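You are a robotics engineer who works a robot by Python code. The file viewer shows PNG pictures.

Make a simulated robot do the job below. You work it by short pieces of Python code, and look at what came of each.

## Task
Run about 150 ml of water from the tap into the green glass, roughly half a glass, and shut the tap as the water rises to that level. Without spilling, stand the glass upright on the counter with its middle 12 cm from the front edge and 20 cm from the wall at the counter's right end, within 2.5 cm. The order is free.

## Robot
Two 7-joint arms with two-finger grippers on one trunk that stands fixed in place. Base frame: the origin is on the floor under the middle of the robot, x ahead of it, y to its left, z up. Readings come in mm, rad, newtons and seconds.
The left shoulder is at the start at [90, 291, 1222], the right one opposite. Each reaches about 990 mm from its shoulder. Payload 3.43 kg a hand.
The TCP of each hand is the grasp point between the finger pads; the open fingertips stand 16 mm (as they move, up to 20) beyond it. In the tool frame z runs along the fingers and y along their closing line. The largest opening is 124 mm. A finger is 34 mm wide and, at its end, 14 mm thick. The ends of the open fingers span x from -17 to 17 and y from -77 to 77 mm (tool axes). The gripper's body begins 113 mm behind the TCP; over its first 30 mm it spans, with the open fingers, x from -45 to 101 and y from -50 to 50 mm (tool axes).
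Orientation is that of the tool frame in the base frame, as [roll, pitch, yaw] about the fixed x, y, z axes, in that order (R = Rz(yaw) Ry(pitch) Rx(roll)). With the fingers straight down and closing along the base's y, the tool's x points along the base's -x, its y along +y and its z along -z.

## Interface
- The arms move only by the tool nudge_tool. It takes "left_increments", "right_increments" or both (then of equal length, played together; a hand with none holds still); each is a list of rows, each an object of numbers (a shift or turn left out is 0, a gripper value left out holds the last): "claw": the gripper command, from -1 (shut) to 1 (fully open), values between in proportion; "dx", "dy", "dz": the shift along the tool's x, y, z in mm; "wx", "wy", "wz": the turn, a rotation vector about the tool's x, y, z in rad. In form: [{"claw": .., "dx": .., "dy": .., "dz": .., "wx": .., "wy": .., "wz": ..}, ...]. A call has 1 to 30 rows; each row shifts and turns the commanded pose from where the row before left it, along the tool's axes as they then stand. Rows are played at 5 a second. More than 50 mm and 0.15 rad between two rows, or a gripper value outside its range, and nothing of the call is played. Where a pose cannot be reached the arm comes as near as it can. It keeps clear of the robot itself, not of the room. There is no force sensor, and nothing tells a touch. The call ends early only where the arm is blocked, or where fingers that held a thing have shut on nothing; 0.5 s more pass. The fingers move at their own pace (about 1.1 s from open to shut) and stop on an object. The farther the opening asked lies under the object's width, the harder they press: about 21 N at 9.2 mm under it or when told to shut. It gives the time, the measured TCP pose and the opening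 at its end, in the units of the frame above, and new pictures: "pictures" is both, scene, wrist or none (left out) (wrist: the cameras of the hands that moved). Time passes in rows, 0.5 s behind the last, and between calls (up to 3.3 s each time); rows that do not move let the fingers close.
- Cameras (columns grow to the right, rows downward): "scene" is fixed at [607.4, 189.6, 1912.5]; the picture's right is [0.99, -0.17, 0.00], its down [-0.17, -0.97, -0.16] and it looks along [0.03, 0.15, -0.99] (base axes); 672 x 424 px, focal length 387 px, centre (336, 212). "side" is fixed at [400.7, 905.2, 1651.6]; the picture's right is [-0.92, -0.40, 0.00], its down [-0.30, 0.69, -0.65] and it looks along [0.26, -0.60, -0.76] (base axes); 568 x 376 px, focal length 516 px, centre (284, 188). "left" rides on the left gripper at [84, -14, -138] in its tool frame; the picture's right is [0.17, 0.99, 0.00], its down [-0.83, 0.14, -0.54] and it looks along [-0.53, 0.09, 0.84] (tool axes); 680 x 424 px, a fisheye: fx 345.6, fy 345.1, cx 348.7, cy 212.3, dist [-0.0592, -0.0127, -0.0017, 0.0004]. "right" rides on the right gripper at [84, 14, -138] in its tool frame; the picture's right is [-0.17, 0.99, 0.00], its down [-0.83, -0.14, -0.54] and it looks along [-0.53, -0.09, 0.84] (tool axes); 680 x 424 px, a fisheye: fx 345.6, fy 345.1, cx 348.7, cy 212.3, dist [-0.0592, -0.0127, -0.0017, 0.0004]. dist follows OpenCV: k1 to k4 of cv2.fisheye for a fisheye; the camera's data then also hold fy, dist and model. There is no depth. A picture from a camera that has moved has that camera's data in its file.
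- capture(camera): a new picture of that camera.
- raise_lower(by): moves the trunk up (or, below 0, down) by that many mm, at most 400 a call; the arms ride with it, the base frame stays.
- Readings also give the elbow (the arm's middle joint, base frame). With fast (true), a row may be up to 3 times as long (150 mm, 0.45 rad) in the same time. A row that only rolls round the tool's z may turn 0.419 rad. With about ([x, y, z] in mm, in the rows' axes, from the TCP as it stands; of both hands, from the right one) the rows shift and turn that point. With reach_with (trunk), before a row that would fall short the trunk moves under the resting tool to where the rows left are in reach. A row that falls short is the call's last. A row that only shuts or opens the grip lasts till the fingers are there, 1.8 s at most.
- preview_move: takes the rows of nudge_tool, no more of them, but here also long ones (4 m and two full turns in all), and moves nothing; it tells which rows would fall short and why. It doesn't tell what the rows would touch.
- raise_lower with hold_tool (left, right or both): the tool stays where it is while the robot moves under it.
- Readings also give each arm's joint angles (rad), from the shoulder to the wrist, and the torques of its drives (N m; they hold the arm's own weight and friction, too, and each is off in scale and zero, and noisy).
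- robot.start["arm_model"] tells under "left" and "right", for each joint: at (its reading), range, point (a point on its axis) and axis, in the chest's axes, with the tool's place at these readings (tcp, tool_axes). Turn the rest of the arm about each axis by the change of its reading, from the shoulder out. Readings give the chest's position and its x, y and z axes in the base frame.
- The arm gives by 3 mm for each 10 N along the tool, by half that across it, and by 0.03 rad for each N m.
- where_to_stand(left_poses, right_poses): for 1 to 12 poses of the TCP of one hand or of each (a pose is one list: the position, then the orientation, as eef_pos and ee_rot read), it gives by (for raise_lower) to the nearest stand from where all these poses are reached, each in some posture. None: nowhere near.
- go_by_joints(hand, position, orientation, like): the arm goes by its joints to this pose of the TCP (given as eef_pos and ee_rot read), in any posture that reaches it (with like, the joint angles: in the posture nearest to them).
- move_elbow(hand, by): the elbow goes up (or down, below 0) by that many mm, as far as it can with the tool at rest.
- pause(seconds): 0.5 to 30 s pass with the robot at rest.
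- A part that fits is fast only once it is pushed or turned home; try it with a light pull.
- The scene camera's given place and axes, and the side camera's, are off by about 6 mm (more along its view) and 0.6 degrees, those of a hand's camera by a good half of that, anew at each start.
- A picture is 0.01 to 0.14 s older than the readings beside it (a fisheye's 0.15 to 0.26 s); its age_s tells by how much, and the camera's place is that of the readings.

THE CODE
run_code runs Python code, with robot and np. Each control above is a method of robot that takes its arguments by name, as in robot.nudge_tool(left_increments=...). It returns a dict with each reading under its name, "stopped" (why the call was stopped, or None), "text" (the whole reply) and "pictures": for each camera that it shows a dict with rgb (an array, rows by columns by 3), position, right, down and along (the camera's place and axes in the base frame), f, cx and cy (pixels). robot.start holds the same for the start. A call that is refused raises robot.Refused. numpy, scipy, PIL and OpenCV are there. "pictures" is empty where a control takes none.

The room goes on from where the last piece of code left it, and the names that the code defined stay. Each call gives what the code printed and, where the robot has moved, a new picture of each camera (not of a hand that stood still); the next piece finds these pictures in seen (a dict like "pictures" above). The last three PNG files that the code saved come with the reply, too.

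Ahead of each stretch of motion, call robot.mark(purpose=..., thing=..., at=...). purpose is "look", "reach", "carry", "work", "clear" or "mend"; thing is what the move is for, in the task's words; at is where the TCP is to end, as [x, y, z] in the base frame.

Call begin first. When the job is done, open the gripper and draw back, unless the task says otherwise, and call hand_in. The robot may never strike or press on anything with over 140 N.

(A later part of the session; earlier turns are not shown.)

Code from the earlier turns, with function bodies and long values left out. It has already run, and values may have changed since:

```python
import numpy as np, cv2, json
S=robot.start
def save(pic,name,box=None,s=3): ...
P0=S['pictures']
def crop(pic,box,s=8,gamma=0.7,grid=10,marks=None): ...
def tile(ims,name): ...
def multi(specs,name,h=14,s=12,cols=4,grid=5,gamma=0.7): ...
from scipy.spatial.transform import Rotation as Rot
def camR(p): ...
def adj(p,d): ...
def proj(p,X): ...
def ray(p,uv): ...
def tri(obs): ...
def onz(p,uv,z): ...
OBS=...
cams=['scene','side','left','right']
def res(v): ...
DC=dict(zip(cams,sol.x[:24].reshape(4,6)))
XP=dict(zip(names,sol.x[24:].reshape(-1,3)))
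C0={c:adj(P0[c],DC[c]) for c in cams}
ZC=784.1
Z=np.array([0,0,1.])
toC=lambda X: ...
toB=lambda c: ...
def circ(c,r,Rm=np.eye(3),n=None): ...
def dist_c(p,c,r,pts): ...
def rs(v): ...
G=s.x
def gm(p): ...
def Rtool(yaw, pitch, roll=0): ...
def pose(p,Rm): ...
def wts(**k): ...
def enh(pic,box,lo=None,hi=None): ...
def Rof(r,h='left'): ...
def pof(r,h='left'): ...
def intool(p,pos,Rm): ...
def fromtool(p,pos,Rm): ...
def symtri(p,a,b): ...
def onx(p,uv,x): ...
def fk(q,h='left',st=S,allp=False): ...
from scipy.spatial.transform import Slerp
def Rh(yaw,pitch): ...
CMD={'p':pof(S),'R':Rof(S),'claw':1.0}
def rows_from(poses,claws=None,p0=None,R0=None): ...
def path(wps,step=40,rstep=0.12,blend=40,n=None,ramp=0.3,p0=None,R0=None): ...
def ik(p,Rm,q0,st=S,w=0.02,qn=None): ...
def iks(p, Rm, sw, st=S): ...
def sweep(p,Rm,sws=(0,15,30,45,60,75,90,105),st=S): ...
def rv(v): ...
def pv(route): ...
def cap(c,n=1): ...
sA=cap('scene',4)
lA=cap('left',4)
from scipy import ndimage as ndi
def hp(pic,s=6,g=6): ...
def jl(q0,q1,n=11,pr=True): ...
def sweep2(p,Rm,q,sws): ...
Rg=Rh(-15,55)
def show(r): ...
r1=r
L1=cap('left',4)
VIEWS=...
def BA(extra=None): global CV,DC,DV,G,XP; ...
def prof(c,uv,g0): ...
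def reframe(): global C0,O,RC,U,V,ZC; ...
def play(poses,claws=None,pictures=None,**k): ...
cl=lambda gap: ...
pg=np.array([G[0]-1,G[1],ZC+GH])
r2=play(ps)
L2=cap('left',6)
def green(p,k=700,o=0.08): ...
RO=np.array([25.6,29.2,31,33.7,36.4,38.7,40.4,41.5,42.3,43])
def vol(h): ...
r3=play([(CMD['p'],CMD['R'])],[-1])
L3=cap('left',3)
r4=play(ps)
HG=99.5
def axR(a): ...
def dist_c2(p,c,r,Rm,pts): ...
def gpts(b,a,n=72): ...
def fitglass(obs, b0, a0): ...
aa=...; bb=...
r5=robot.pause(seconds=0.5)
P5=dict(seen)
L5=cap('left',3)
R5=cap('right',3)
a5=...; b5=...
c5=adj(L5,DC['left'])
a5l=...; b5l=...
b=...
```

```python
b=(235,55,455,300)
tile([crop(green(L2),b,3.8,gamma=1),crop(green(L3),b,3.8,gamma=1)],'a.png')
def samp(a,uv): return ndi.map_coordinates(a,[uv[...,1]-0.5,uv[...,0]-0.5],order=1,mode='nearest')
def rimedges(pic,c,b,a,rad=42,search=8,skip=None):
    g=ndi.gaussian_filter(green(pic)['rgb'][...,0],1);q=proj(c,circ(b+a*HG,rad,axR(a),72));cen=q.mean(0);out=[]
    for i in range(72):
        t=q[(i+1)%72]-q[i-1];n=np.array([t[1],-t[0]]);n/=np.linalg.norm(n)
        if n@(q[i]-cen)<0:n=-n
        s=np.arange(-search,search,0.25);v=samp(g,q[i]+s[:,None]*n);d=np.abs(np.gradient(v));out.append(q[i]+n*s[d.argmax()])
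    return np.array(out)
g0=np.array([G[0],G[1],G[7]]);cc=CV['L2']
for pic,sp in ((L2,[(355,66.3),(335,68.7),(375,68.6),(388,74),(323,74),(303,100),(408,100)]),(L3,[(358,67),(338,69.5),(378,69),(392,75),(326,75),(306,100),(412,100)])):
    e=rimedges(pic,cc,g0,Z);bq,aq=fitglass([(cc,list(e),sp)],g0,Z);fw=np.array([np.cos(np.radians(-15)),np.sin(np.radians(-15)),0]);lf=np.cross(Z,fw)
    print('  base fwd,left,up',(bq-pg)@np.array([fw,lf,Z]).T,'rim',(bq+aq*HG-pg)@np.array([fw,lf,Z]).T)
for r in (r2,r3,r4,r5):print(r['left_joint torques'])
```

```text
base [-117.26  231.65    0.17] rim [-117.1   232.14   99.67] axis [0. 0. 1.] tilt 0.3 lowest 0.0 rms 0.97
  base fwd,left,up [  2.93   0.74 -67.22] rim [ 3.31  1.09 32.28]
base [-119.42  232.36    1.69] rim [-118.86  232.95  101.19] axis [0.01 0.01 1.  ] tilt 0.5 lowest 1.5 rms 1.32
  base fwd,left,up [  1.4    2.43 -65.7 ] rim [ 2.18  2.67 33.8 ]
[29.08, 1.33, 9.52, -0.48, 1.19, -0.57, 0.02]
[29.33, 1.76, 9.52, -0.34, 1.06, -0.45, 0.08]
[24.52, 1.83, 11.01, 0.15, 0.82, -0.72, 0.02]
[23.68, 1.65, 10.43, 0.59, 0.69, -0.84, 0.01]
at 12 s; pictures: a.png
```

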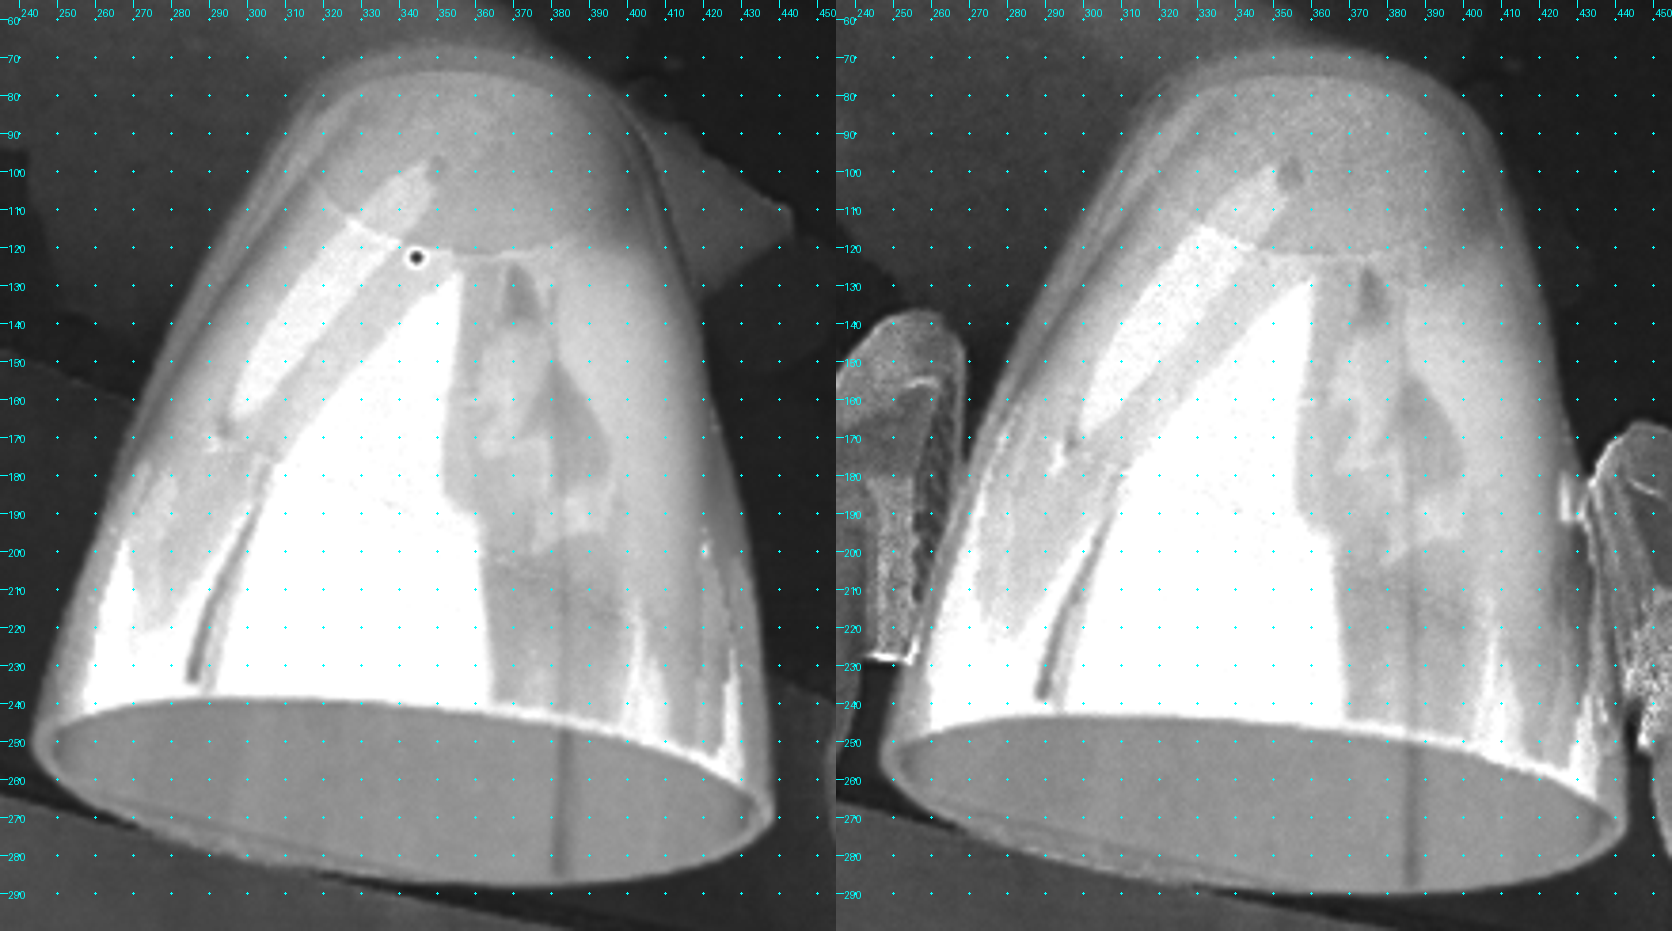

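```python
bm=(b5+b5l)/2;am=a5+a5l;am/=np.linalg.norm(am)
dn=-(Z-am*am[2]);dn/=np.linalg.norm(dn);Cc=bm+dn*25.6;print('contact',toC(Cc))
ax=np.cross(am,Z);tl=np.arcsin(np.linalg.norm(ax));ax/=np.linalg.norm(ax)
n=13;t=np.linspace(0,1,2001);vel=np.clip(np.minimum(t,1-t)/0.25,0,1);c=np.cumsum(0.5-0.5*np.cos(np.pi*vel));c/=c[-1]
ps=[]
for k in range(1,n+1):
    f=np.interp(k/n,t,c);D=(Rot.from_rotvec(Z*np.radians(-50)*f)*Rot.from_rotvec(ax*tl*f)).as_matrix()
    ps.append((Cc+D@(CMD['p']-Cc)+Z*0.5*f,D@CMD['R']))
rows=rows_from(ps);print([round(np.linalg.norm([r['wx'],r['wy'],r['wz']]),3) for r in rows])
qq=np.array(r5['left_joint angles'])
for p,Rm in ps:
    qq,e=ik(p,Rm,qq,w=0.1);pts=fk(qq,allp=True)[2];print(toC(p).round(),qq,round(e,1),toC(pts[5]).round(),toC(pts[3]).round())
print('final base',toC(Cc+D@(bm-Cc)))
txt=pv(ps);print(txt)
if txt.startswith('every'):
    robot.mark(purpose='mend',thing='the green glass, to stand it upright again',at=[float(x) for x in ps[-1][0]])
    r6=play(ps)
```

```text
contact [-256.24  311.86    0.01]
[np.float64(0.01), np.float64(0.059), np.float64(0.114), np.float64(0.133), np.float64(0.133), np.float64(0.133), np.float64(0.133), np.float64(0.133), np.float64(0.133), np.float64(0.133), np.float64(0.114), np.float64(0.059), np.float64(0.01)]
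[-306.  263.  105.] [ 2.2   0.81 -1.88  1.74 -0.96 -0.5   2.5 ] 0.0 [-396.  156.  306.] [-690.  167.  454.]
[-304.  266.  107.] [ 2.22  0.79 -1.89  1.71 -0.99 -0.45  2.45] 0.0 [-388.  163.  313.] [-682.  166.  459.]
[-298.  269.  111.] [ 2.24  0.74 -1.9   1.63 -1.03 -0.37  2.36] 0.0 [-373.  174.  324.] [-664.  164.  467.]
[-290.  272.  115.] [ 2.27  0.67 -1.91  1.55 -1.09 -0.29  2.26] 0.0 [-352.  182.  334.] [-640.  159.  476.]
[-283.  273.  117.] [ 2.29  0.6  -1.94  1.46 -1.14 -0.23  2.15] 0.0 [-331.  185.  340.] [-614.  152.  484.]
[-275.  273.  119.] [ 2.3   0.53 -1.97  1.39 -1.18 -0.18  2.05] 0.0 [-309.  183.  344.] [-587.  143.  490.]
[-267.  271.  119.] [ 2.31  0.45 -2.    1.32 -1.21 -0.16  1.95] 0.0 [-289.  177.  344.] [-561.  133.  494.]
[-260.  267.  118.] [ 2.32  0.38 -2.04  1.28 -1.24 -0.15  1.87] 0.0 [-271.  166.  341.] [-537.  121.  496.]
[-255.  262.  116.] [ 2.32  0.31 -2.08  1.25 -1.27 -0.16  1.8 ] 0.0 [-255.  151.  334.] [-516.  108.  497.]
[-250.  255.  113.] [ 2.32  0.26 -2.12  1.24 -1.29 -0.18  1.74] 0.0 [-243.  133.  325.] [-497.   97.  496.]
[-247.  249.  109.] [ 2.31  0.21 -2.15  1.25 -1.31 -0.21  1.71] 0.0 [-236.  115.  314.] [-484.   87.  495.]
[-246.  245.  107.] [ 2.31  0.19 -2.17  1.26 -1.31 -0.23  1.69] 0.0 [-234.  105.  307.] [-477.   82.  494.]
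[-246.  245.  107.] [ 2.31  0.19 -2.17  1.26 -1.32 -0.24  1.69] 0.0 [-234.  103.  306.] [-476.   82.  493.]
final base [-237.44  294.48    0.01]
every row is in reach
t 14.7 stopped None pos [748.  290.1 885. ] C [-245.79  244.06  107.67] gap 5.2
 err [-0.22 -0.78  1.12] rot err deg [-0.26  0.37 -0.03]
 q [2.295, 0.188, -2.152, 1.251, -1.33, -0.257, 1.682] tau [30.03, 1.56, 6.85, -2.65, -0.86, -1.07, 0.09] elb [-474.   81.  490.] chest [71.8, -0.1, 1233.8]
at 15 s; pictures: scene, left, side
```

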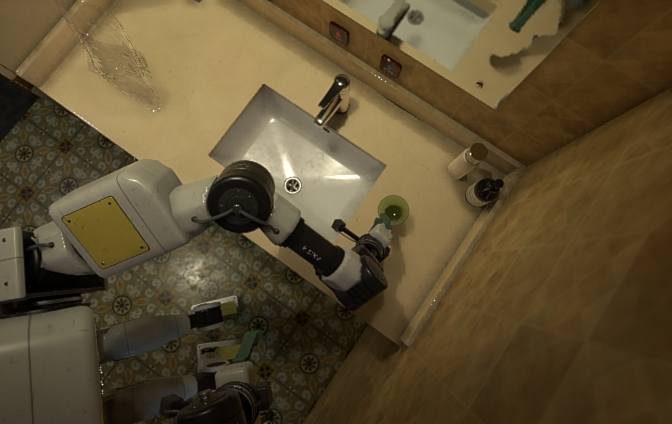

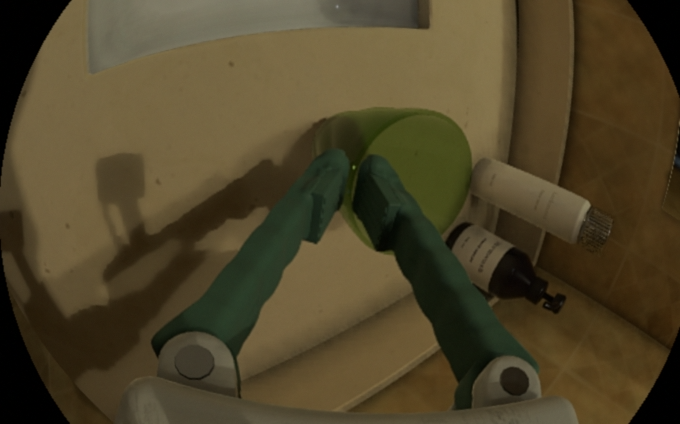

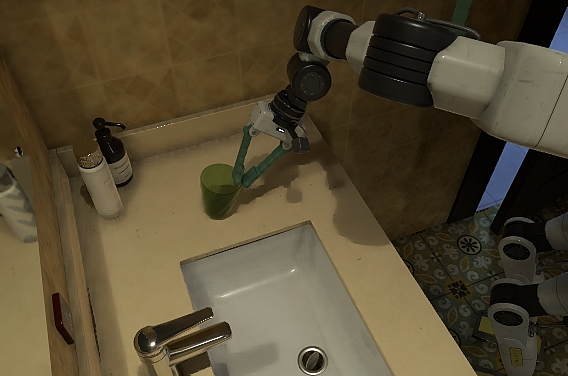

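```python
P6=dict(seen);L6=cap('left',3)
tile([crop(P6['scene'],(368,185,418,235),14,grid=5),crop(P6['side'],(190,155,255,228),11,grid=5)],'a.png')
b=(300,95,485,265);crop(enh(L6,b,0,110),b,7,gamma=0.9).save('b.png')
```

```text
at 15 s; pictures: a.png, b.png
```

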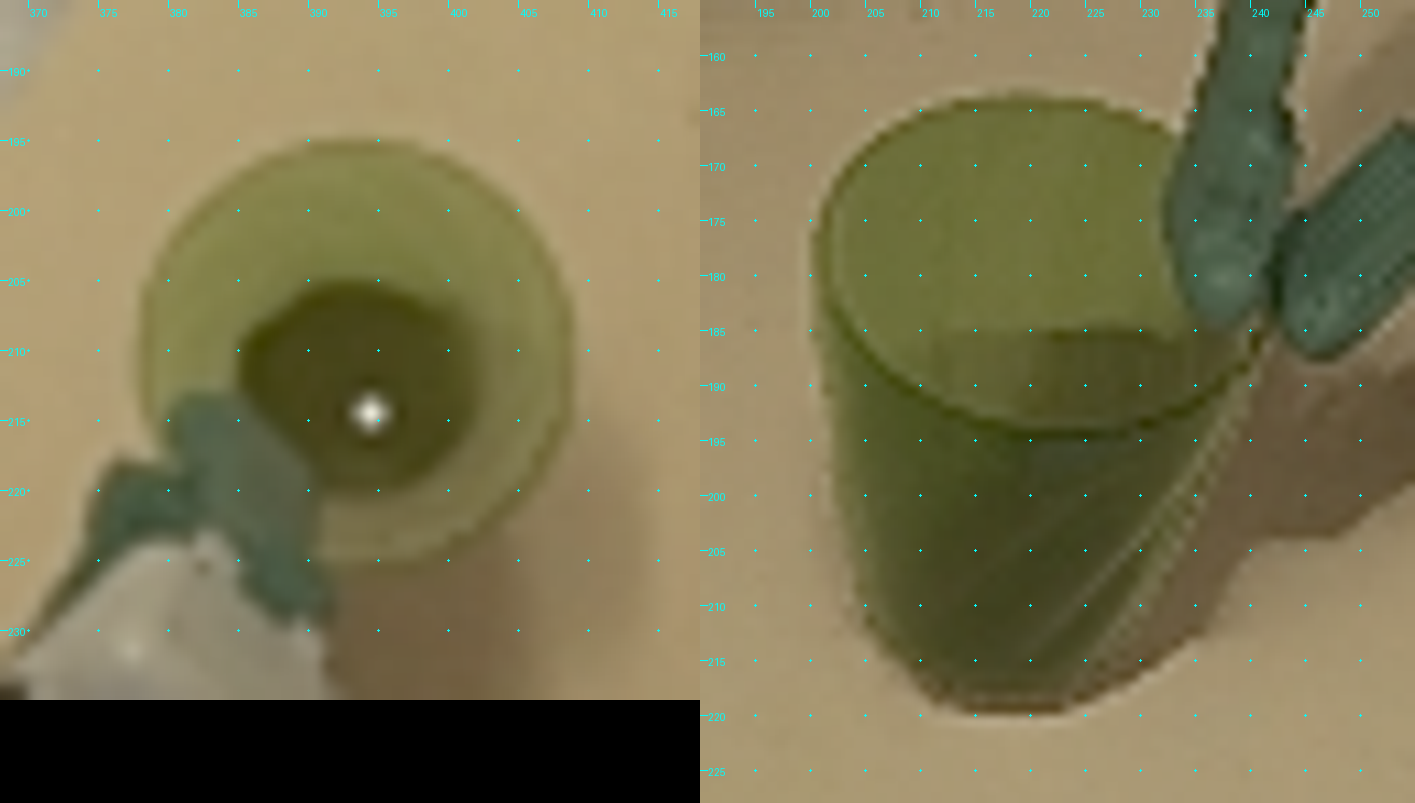

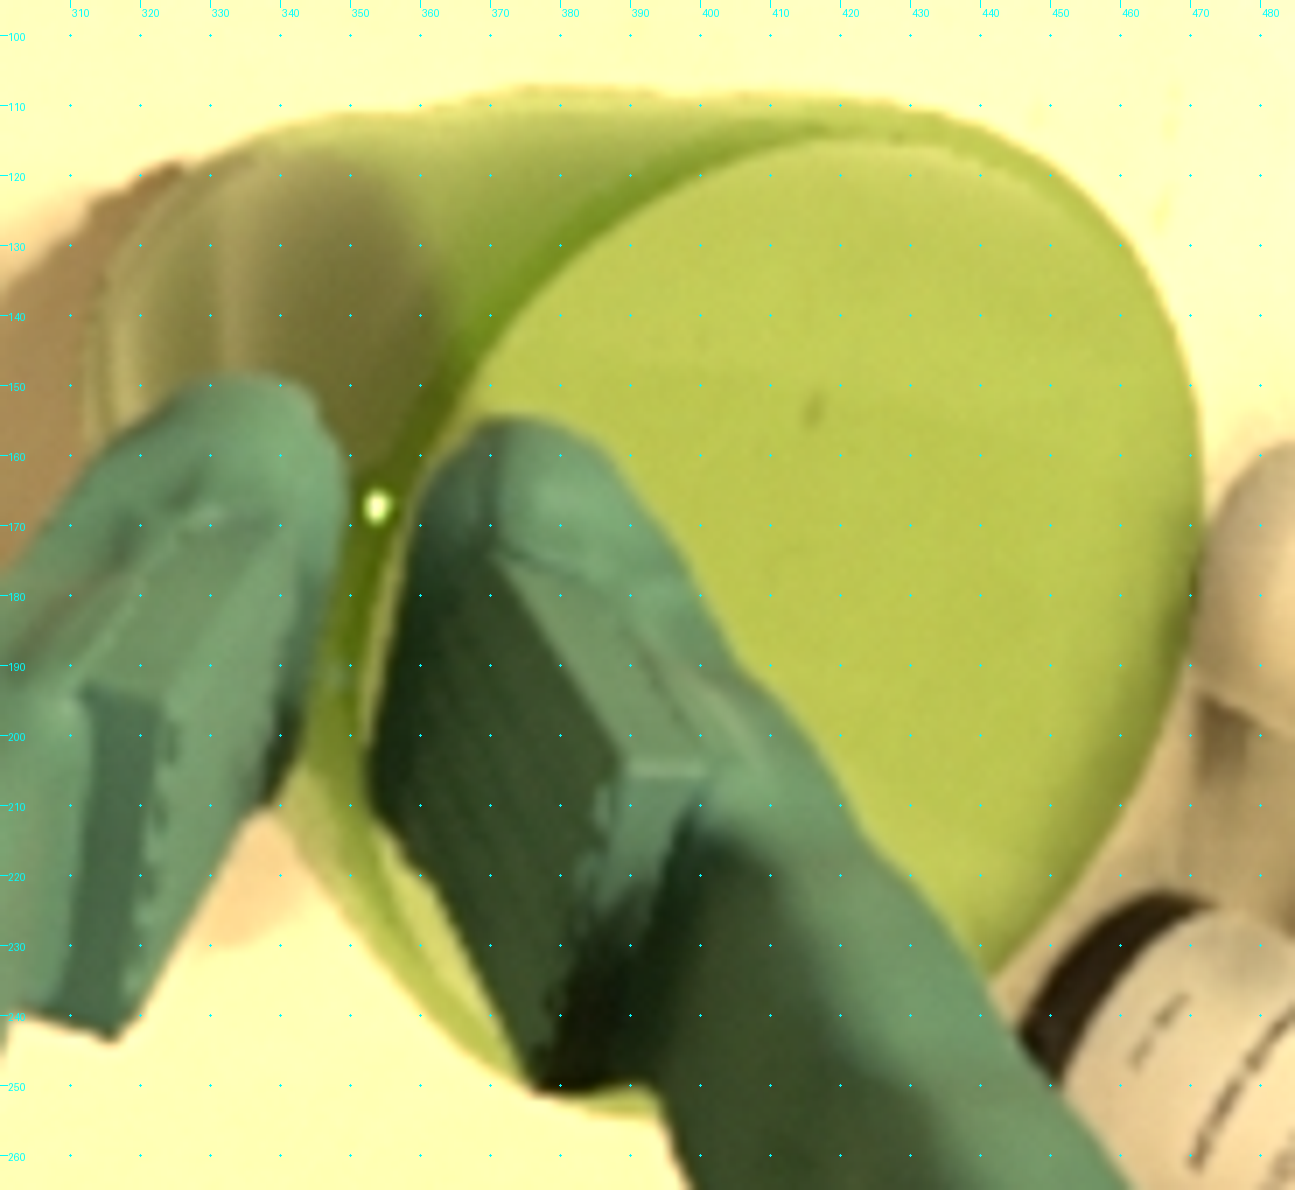

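```python
b6,a6=fitglass([(C0['scene'],[(377.7,210),(393.5,194.5),(409.2,210),(394,225.8),(404.5,221),(404.5,199),(382.3,199)],[]),
 (C0['side'],[(200,177.5),(219,163.2),(223,195),(206,167.3),(232,166.3),(236,191.3),(208,191)],[(202,198),(205,212),(212,218),(219,218.5),(230,209),(236,197.5)])],toB([-237,310,0]),Z)
c6=adj(L6,DC['left'])
b6l,a6l=fitglass([(c6,[(472,165),(467,195),(455,218),(442,234),(390,254),(366,245),(352,225),(464,133),(448,117),(425,109.5),(348,195),(372,135)],[(312,148),(320,125),(340,112.3),(378,107),(341,214)])],b6,a6)
for b,a in ((b6,a6),(b6l,a6l)):
    bt=(b-CMD['p'])@CMD['R'];at=a@CMD['R'];print('in tool: base',bt,'axis',at,'rim c',bt+at*HG)
    for pt in ([0,-1,17],[0,4,17]):
        d=np.array(pt)-bt;h=d@at;print(pt,'h %.1f r %.1f'%(h,np.linalg.norm(d-h*at)))
print({k:proj(c6,XP[k]) for k in ('sFR','sBR')},{k:proj(c5,XP[k]) for k in ('sBR','ovf','cold','upB')})
multi([(L6,(90,73)),(L6,(431,29)),(L6,(231,64)),(L5,(462,160)),(L5,(648,97)),(L5,(592,329)),(L5,(300,292)),(L5,(220,79))],'a.png')
crop(L5,(560,0,680,330),4,gamma=0.7).save('b.png')
```

```text
base [-231.02  312.12    7.18] rim [-237.99  293.25  104.62] axis [-0.07 -0.19  0.98] tilt 11.7 lowest 2.0 rms 0.38
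base [-232.4   311.23    8.09] rim [-237.43  293.9   105.94] axis [-0.05 -0.17  0.98] tilt 10.4 lowest 3.4 rms 0.39
in tool: base [-21.1    2.1  119.13] axis [ 0.2   0.38 -0.9 ] rim c [-1.38 39.64 29.12]
[0, -1, 17] h 95.4 r 42.2
[0, 4, 17] h 97.3 r 37.6
in tool: base [-19.74   1.6  117.95] axis [ 0.18  0.4  -0.9 ] rim c [-1.62 41.02 28.4 ]
[0, -1, 17] h 93.4 r 43.1
[0, 4, 17] h 95.4 r 38.5
{'sFR': array([86.72, 78.82]), 'sBR': array([426.55,  28.15])} {'sBR': array([462.45, 164.13]), 'ovf': array([646.76,  98.12]), 'cold': array([591.35, 330.31]), 'upB': array([305.32, 293.42])}
at 15 s; pictures: a.png, b.png
```

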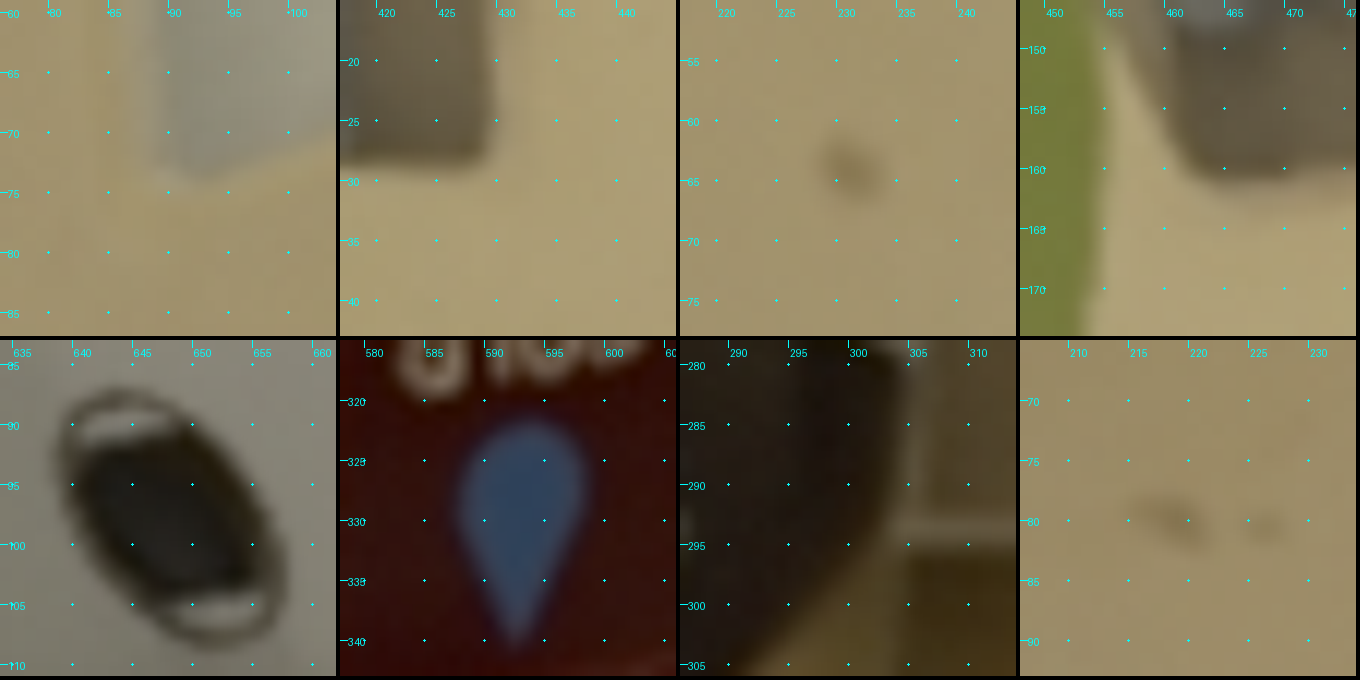

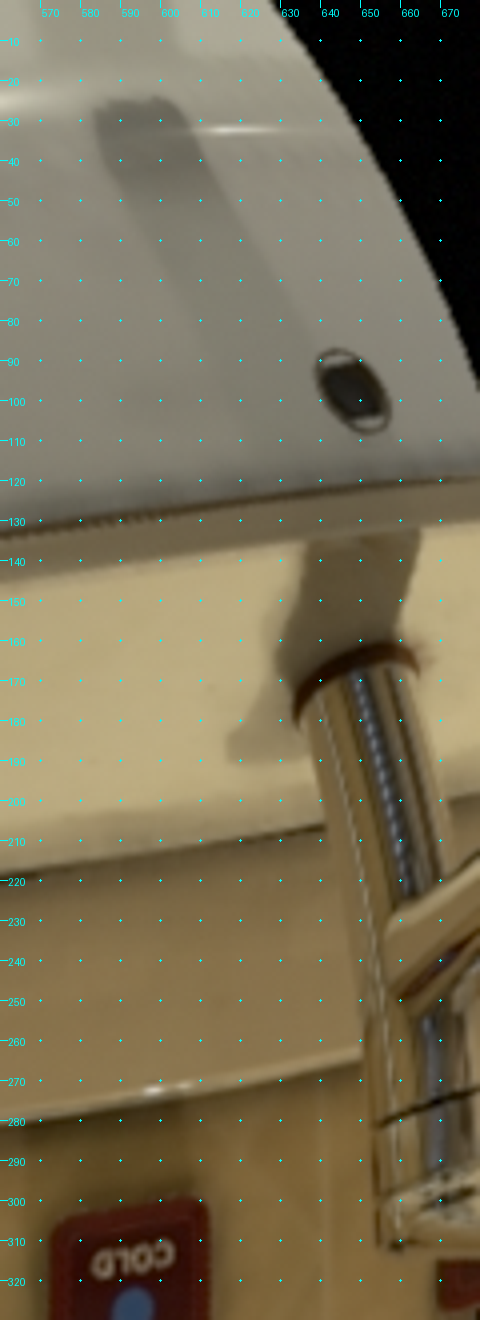

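```python
bm=(b6+b6l)/2;am=a6+a6l;am/=np.linalg.norm(am)
ax=np.cross(am,Z);tl=np.arcsin(np.linalg.norm(ax));ax/=np.linalg.norm(ax)
pp=CMD['p']+CMD['R'][:,2]*15
Df=Rot.from_rotvec(ax*tl).as_matrix();dz=ZC+0.3-(pp+Df@(bm-pp))[2];print('dz',dz)
ps=[]
for f in (0.2,0.55,0.87,1):
    D=Rot.from_rotvec(ax*tl*f).as_matrix()
    hz=np.cross(ax,Z)*14*f
    ps.append((pp+D@(CMD['p']-pp)+Z*dz*f+hz,D@CMD['R']))
print('final base',toC(pp+Df@(bm-pp)+Z*dz+hz))
txt=pv(ps);print(txt)
if txt.startswith('every'):
    robot.mark(purpose='mend',thing='the green glass, to set it down upright',at=[float(x) for x in ps[-1][0]])
    r7=play(ps+[ps[-1]],[None]*4+[cl(36)])
```

```text
dz 2.576094507338894
final base [-232.88  308.14    0.3 ]
every row is in reach
t 16.3 stopped None pos [764.4 298.5 887.7] C [-240.04  261.56  110.37] gap 36.0
 err [ 1.48  0.15 -0.06] rot err deg [ 0.03  0.11 -0.03]
 q [2.278, 0.161, -2.133, 0.981, -1.328, -0.012, 1.405] tau [30.47, 1.5, 6.14, -2.45, -0.56, -0.76, 0.09] elb [-467.   76.  483.] chest [71.7, -0.2, 1233.8]
at 16 s; pictures: scene, left, side
```

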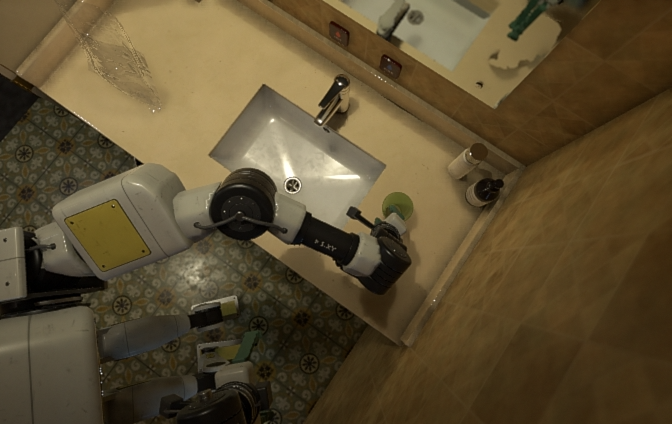

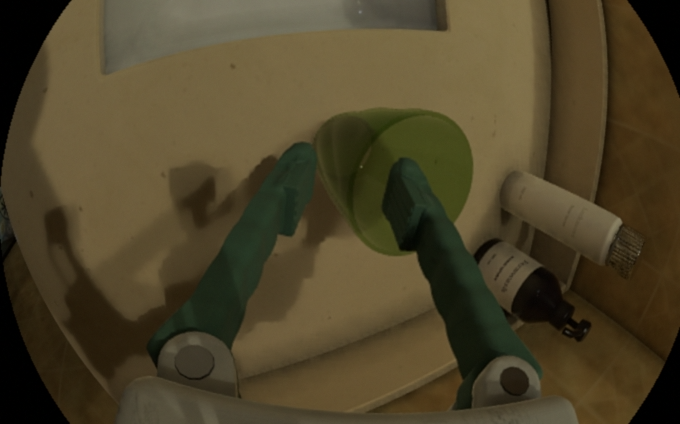

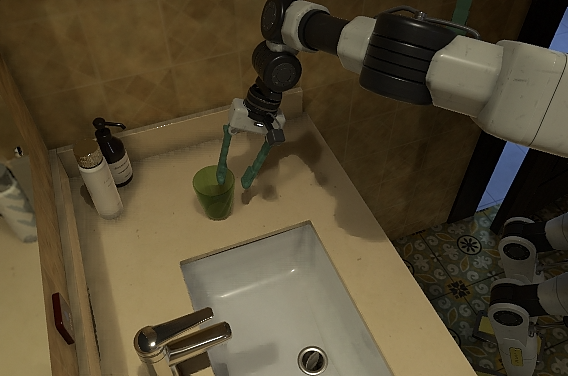

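```python
P7=dict(seen);L7=cap('left',4)
VIEWS.update(L5=('left',L5),L6=('left',L6),L7=('left',L7));VIEWS['left']=('left',dict(P0['left'],rgb=lA['rgb']));VIEWS['scene']=('scene',dict(P0['scene'],rgb=sA['rgb']))
def dog(pic,s):
    a=np.log(np.asarray(pic['rgb'],np.float32).mean(2)+2);return ndi.gaussian_filter(a,2.5*s)-ndi.gaussian_filter(a,s)
def blobs(pic,s,thr):
    d=dog(pic,s);m=(d==ndi.maximum_filter(d,9))&(d>thr);out=[]
    for y,x in zip(*np.nonzero(m)):
        if not(8<y<d.shape[0]-8 and 8<x<d.shape[1]-8):continue
        k=int(round(3*s))+1;ring=[d[y+int(round(k*np.sin(t))),x+int(round(k*np.cos(t)))] for t in np.linspace(0,6.28,16)]
        if max(ring)>0.35*d[y,x] or min(ring)<-0.6*d[y,x]:continue
        ox=(d[y,x-1]-d[y,x+1])/(2*(d[y,x-1]-2*d[y,x]+d[y,x+1]));oy=(d[y-1,x]-d[y+1,x])/(2*(d[y-1,x]-2*d[y,x]+d[y+1,x]))
        out.append((x+.5+ox,y+.5+oy))
    return out
al=[]
for n,(cn,pic) in VIEWS.items():
    c=adj(pic,DC[cn]);s=0.9 if n in cams else 1.7
    for uv in blobs(pic,s,0.015):
        o,d=ray(c,uv)
        if d[2]>-0.2:continue
        X=toC(onz(c,uv,ZC))
        if -1100<X[0]<-25 and 5<X[1]<590 and not(-795<X[0]<-325 and 130<X[1]<422):al.append((n,uv,X))
used=set();k=0
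for i,(n,uv,X) in enumerate(al):
    if i in used:continue
    grp={al[j][0]:j for j in range(len(al)) if j not in used and np.linalg.norm(al[j][2]-X)<6}
    if len(grp)>=3:
        used|=set(grp.values());OBS['sp%d'%k]={a:al[j][1] for a,j in grp.items()};k+=1;print(X.round(),list(grp))
OBS['ovf']['L5']=(648.2,98);OBS['cold']['L5']=(593,329.5);OBS['upB']['L5']=(305,294.5)
BA();reframe()
LT=intool(adj(L2,DC['left']),pg,Rg);print(LT['position'])
crop(L3,(130,120,560,424),3.5,gamma=0.4,grid=10).save('a.png')
b=(300,95,485,265);crop(enh(L7,b,0,110),b,6,gamma=0.9).save('b.png')
tile([crop(P7['scene'],(372,182,422,232),14,grid=5),crop(P7['side'],(185,158,250,228),11,grid=5)],'c.png')
```

```text
[-220.  482.    0.] ['scene', 'side', 'L1', 'L2', 'L7']
[-240.  448.    0.] ['scene', 'side', 'L1', 'L2', 'L7']
[-202.  401.    0.] ['scene', 'side', 'left', 'L1', 'L2', 'L6', 'L7']
[-631.   45.    0.] ['scene', 'side', 'left', 'right']
[-307.  230.    0.] ['scene', 'side', 'left', 'L6', 'L7']
[-456.   82.    0.] ['scene', 'side', 'left', 'right']
[-202.  231.    0.] ['scene', 'side', 'L1', 'L2', 'L5']
[-242.  167.    0.] ['scene', 'side', 'L6']
[-336.   80.    0.] ['scene', 'side', 'right', 'L7']
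[-238.   91.    0.] ['scene', 'side', 'left', 'right', 'L6', 'L7']
[-263.   43.    0.] ['scene', 'side', 'left', 'right', 'L7']
[-213.   55.    0.] ['scene', 'side', 'left', 'right']
[-264.  180.    0.] ['side', 'L6', 'L7']
scene [ 0.07  3.74 -5.78] [-0.41 -0.02  0.05]
side [ 1.94  0.87 -6.19] [ 0.27  0.13 -0.01]
left [-0.4   3.22  2.84] [-0.25  0.38  0.1 ]
right [-2.61  0.86  0.35] [-0.1  -0.4  -0.31]
{'left': array([-0.05,  0.1 ,  0.07]), 'right': array([-0.18,  0.08,  0.01]), 'L1': array([ 0.3 , -0.15, -0.06]), 'L2': array([-0.3 , -0.52, -1.73]), 'L5': array([0.08, 1.08, 0.87]), 'L6': array([-0.25,  0.57,  0.32]), 'L7': array([ 0.16, -0.45, -0.12])}
G [829.03 189.58  99.46  42.65  25.05   3.43  22.62 779.32] cost 66.50680987660202
sBL [482.74 795.64 779.4 ] [-789.97  416.68    2.07] [0.56 0.14 0.28]
sFL [281.58 592.87 779.31] [-790.26  131.06    1.98] [0.48 0.13 0.11]
sBR [812.05 469.34 779.16] [-326.37  416.49    1.83] [0.18 0.47 0.88 0.17 0.4 ]
sFR [611.47 266.99 779.26] [-326.55  131.58    1.93] [0.23 0.2 ]
drain [509.96 492.94 627.48] [-557.66  220.72 -149.85] [0.09 0.08 0.07]
ovf [651.76 628.67 735.97] [-552.39  416.94  -41.36] [0.45 0.63 0.14 0.35]
cold [843.15 698.85 936.15] [-465.75  601.47  158.82] [0.21 0.18 0.24 0.27]
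cFR [750.4  -56.82 779.21] [-0.   -0.79  1.88] [0.42 0.38 0.16 0.31 0.84 0.16]
upF [762.52 -44.07 863.08] [-0.36 16.8  85.75] [0.28 0.28 0.17 0.49 0.31 0.29]
upB [1182.3   377.36  863.4 ] [  1.45 611.63  86.07] [0.18 0.22 0.12]
dot1 [197.72 886.89 779.31] [-1056.72   281.       1.99] [0.1  0.08]
dot2 [259.25 804.12 779.32] [-954.75  265.47    2.  ] [0.08 0.05]
sp0 [932.78 438.23 779.99] [-218.7   479.33    2.66] [0.23 0.07 0.44 0.29 0.07]
sp1 [894.24 427.99 780.19] [-238.88  444.93    2.86] [0.25 0.19 0.46 0.43 0.09]
sp2 [887.83 368.35 780.03] [-201.48  398.04    2.7 ] [0.08 0.16 0.31 0.56 0.4  0.84 0.4 ]
sp3 [335.03 418.73 779.05] [-629.75   44.92    1.72] [0.13 0.09 0.06 0.2 ]
sp4 [693.9  322.35 779.98] [-306.92  228.91    2.65] [0.04 0.12 0.05 0.1  0.05]
sp5 [484.29 321.68 778.87] [-455.4    80.96    1.54] [0.09 0.11 0.24 0.09]
sp6 [764.91 251.48 785.34] [-206.6   228.51    8.01] [1.56 1.08 4.77 1.59 0.84]
sp7 [695.07 232.35 779.15] [-242.76  165.78    1.82] [0.22 0.14 0.09]
sp8 [567.57 235.4  780.3 ] [-335.52   78.24    2.97] [0.4  0.23 0.04 0.15]
sp9 [645.04 174.47 780.05] [-237.61   89.45    2.72] [0.07 0.21 0.13 0.15 0.55 0.44]
sp10 [593.18 158.55 779.82] [-263.25   41.65    2.49] [0.08 0.16 0.16 0.09 0.05]
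sp11 [637.7  131.99 780.03] [-212.93   54.1     2.7 ] [0.12 0.19 0.2  0.08]
sp12 [690.2  256.02 778.88] [-262.88  179.17    1.56] [0.26 0.08 0.15]
ang -44.75956887826394
[  78.33  -15.35 -138.3 ]
at 16 s; pictures: a.png, b.png, c.png
```

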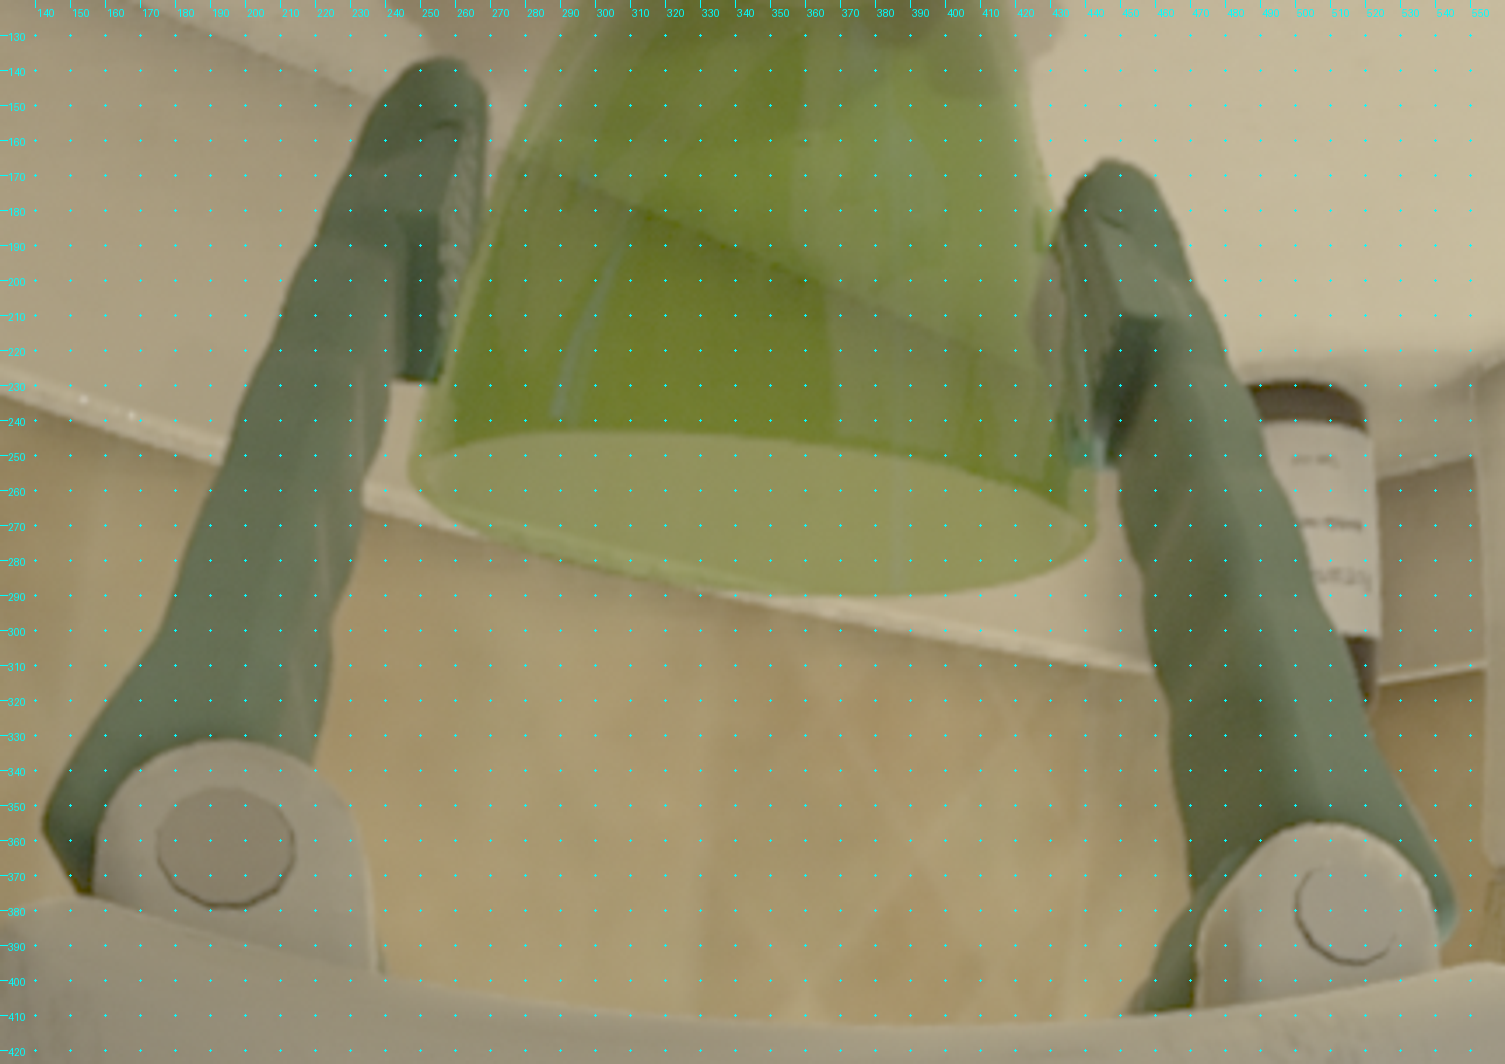

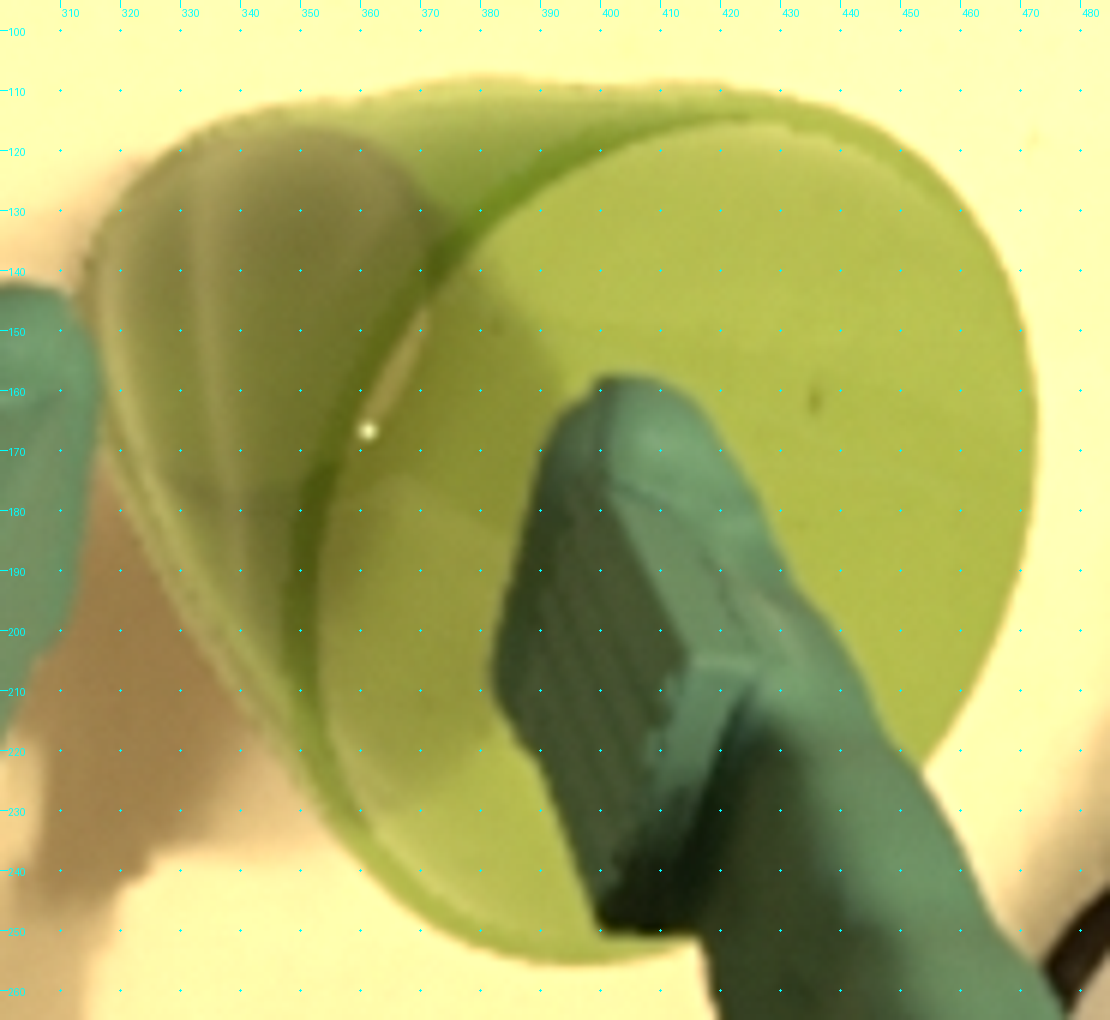

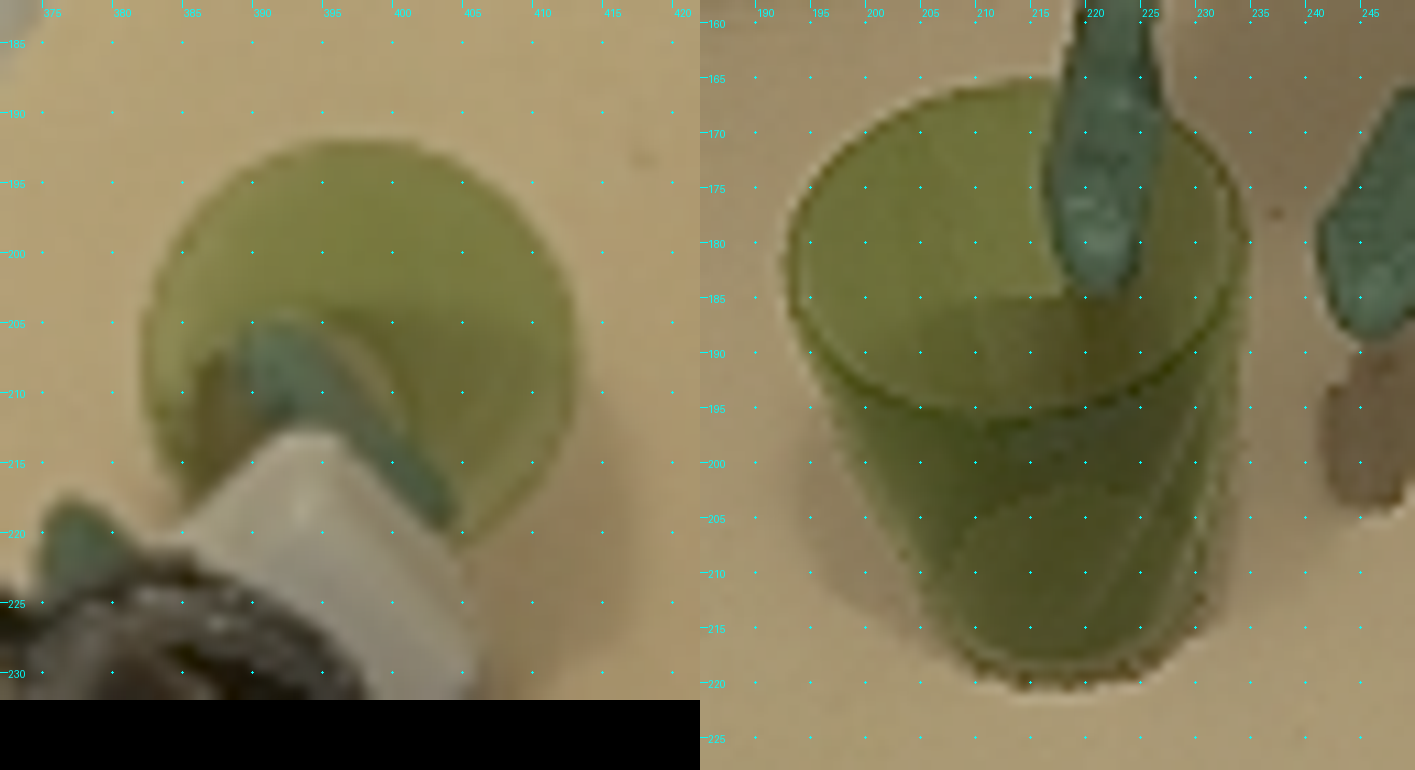

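```python
OBS.pop('sp6');import io,contextlib
with contextlib.redirect_stdout(io.StringIO()): BA()
reframe();print(G,DC['left'][:3],np.degrees(DC['left'][3:]))
RG=42.7;RO=RO*42.7/43
Ls=[intool(adj(p,DC['left']),pof(r),Rof(r)) for p,r in ((P0['left'],S),(L1,r1),(L2,r2),(L3,r3),(L5,r5),(L6,r6),(L7,r7))]
LT=dict(Ls[0])
for k in ('position','right','down','along'):LT[k]=np.mean([l[k] for l in Ls],0)
print(LT['position'],np.std([l['position'] for l in Ls],0))
for w in (11,12,13):
    print(w,[onx(LT,uv,x*w).round(1).tolist() for uv,x in [((255,229),-1),((256,181),1),((435,253),-1),((449,211),1)]])
print('shank far edge L',[onx(LT,uv,-11).round(1).tolist() for uv in [(242,229),(240,243),(234,258),(232,278),(224.5,297),(223.5,318),(219.5,337)]])
print('shank far edge R',[onx(LT,uv,-11).round(1).tolist() for uv in [(449,254),(451,268),(456,283),(457,303),(463.5,322),(464,343),(469,363)]])
print('tip',[onx(LT,uv,x).round(1).tolist() for uv,x in [((269,150),17),((436,175),17),((430,195),-17),((267,186),-17)]])
g0=np.array([G[0],G[1],G[7]]);cc=CV['L2']
bt=(g0-cc['position'])@camR(cc)@camR(LT).T+LT['position'];at=Z@camR(cc)@camR(LT).T
print('first grasp: axis at h=89 in tool',bt+at*89,'rim',bt+at*HG)
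b7,a7=fitglass([(C0['scene'],[(381.9,207),(398,191.7),(413.5,207),(408.5,218.5),(408.8,196),(386.5,196)],[]),
 (C0['side'],[(192.7,182),(215,165),(212,196.9),(235,179),(200,170),(227,191.7)],[(199,199),(205,212),(217,219.5),(230,213),(233,200)])],toB([-233,308,0]),Z)
b7l,a7l=fitglass([(CV['L7'],[(473,163),(468.5,195),(454,222),(395,255.7),(368,247),(352,226),(465,134),(448,117.3),(425,110),(347,198),(372,135)],[(314,148),(321,126),(340,113),(380,107.5),(330,197),(342,213)])],b7,a7)
```

```text
ang -44.79447409033156
[828.42 190.    99.75  42.63  24.9    3.68  22.61 779.66] [-0.12  3.36  2.01] [-0.21  0.35  0.12]
[  79.92  -14.61 -138.27] [0.86 0.78 0.79]
11 [[-11.0, -39.9, -19.1], [11.0, -40.7, -15.8], [-11.0, 41.7, -19.4], [11.0, 41.6, -17.6]]
12 [[-12.0, -40.2, -17.8], [12.0, -40.3, -17.5], [-12.0, 42.3, -18.1], [12.0, 40.7, -19.4]]
13 [[-13.0, -40.5, -16.5], [13.0, -40.0, -19.3], [-13.0, 43.0, -16.8], [13.0, 39.9, -21.1]]
shank far edge L [[-11.0, -45.5, -20.5], [-11.0, -44.0, -30.1], [-11.0, -44.1, -39.8], [-11.0, -42.1, -50.8], [-11.0, -42.5, -60.7], [-11.0, -40.6, -70.1], [-11.0, -40.0, -78.1]]
shank far edge R [[-11.0, 49.0, -19.0], [-11.0, 47.5, -29.1], [-11.0, 47.5, -38.7], [-11.0, 45.0, -50.6], [-11.0, 45.3, -60.7], [-11.0, 43.0, -70.9], [-11.0, 43.0, -79.9]]
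tip [[17.0, -39.4, 3.5], [17.0, 38.8, 4.0], [-17.0, 55.5, 48.1], [-17.0, -43.9, 30.0]]
first grasp: axis at h=89 in tool [-14.98  -0.5  -17.12] rim [-20.96  -0.47 -25.74]
base [-231.38  305.59    1.52] rim [-232.8  306.8  101. ] axis [-0.01  0.01  1.  ] tilt 1.1 lowest 1.0 rms 0.33
base [-232.84  307.79   -0.56] rim [-232.22  307.1    98.94] axis [ 0.01 -0.01  1.  ] tilt 0.5 lowest -0.8 rms 0.56
at 16 s; pictures: none, as the robot has not moved
```

```python
AP=np.array([6,0,-17.5]);AH=68
def grasp_pose(b,Rm,a=Z): return b+a*AH-Rm@AP
gb7=toB([-232.4,307,0]);Rg2=Rh(-12,62);pg2=grasp_pose(gb7,Rg2)
pre2=pg2-Rg2[:,2]*100;print(toC(pg2),toC(pre2))
sl=Slerp([0,1],Rot.from_matrix([CMD['R'],Rg2]))
ps=path([(CMD['p']+Z*32,sl(0.08).as_matrix()),(pre2+Z*5,Rg2)],step=30,rstep=0.13,blend=20)
cw=[None]*len(ps);cw[4]=1
gap=36
for i,(p,Rm) in enumerate(ps):
    if i>=4:gap=min(124,gap+25)
    tips=np.array([p+Rm@[x,y*(gap/2+o),18] for x in(-17,17) for y in(-1,1) for o in (0,14)]);print(toC(p).round(),gap,toC(tips)[:,2].min().round())
txt=pv(ps+[(pg2,Rg2)]);print(txt)
if txt.startswith('every'):
    robot.mark(purpose='mend',thing='the green glass, to grip it anew',at=[float(x) for x in pg2])
    r8=play(ps,cw)
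```

```text
[-221.04  314.32   55.37] [-260.51  288.89  143.66]
[-241.  261.  110.] 36 78.0
[-241.  261.  121.] 36 90.0
[-242.  262.  137.] 36 107.0
[-244.  266.  141.] 36 113.0
[-247.  269.  143.] 61 110.0
[-249.  273.  144.] 86 108.0
[-252.  277.  145.] 111 108.0
[-255.  281.  146.] 124 111.0
[-257.  284.  147.] 124 117.0
[-259.  287.  148.] 124 122.0
[-260.  289.  149.] 124 124.0
[-261.  289.  149.] 124 125.0
every row is in reach
t 19.1 stopped None pos [768.6 331.6 928.2] C [-260.27  288.88  148.54] gap 123.1
 err [ 0.16 -0.17 -0.12] rot err deg [-0.23  0.15 -0.04]
 q [2.255, 0.724, -1.798, 1.447, -1.014, -0.136, 2.077] tau [26.91, 0.05, 10.52, -0.27, 0.82, -0.36, 0.02] elb [-661.  164.  471.] chest [72.3, -0.6, 1229.7]
at 19 s; pictures: scene, left, side
```

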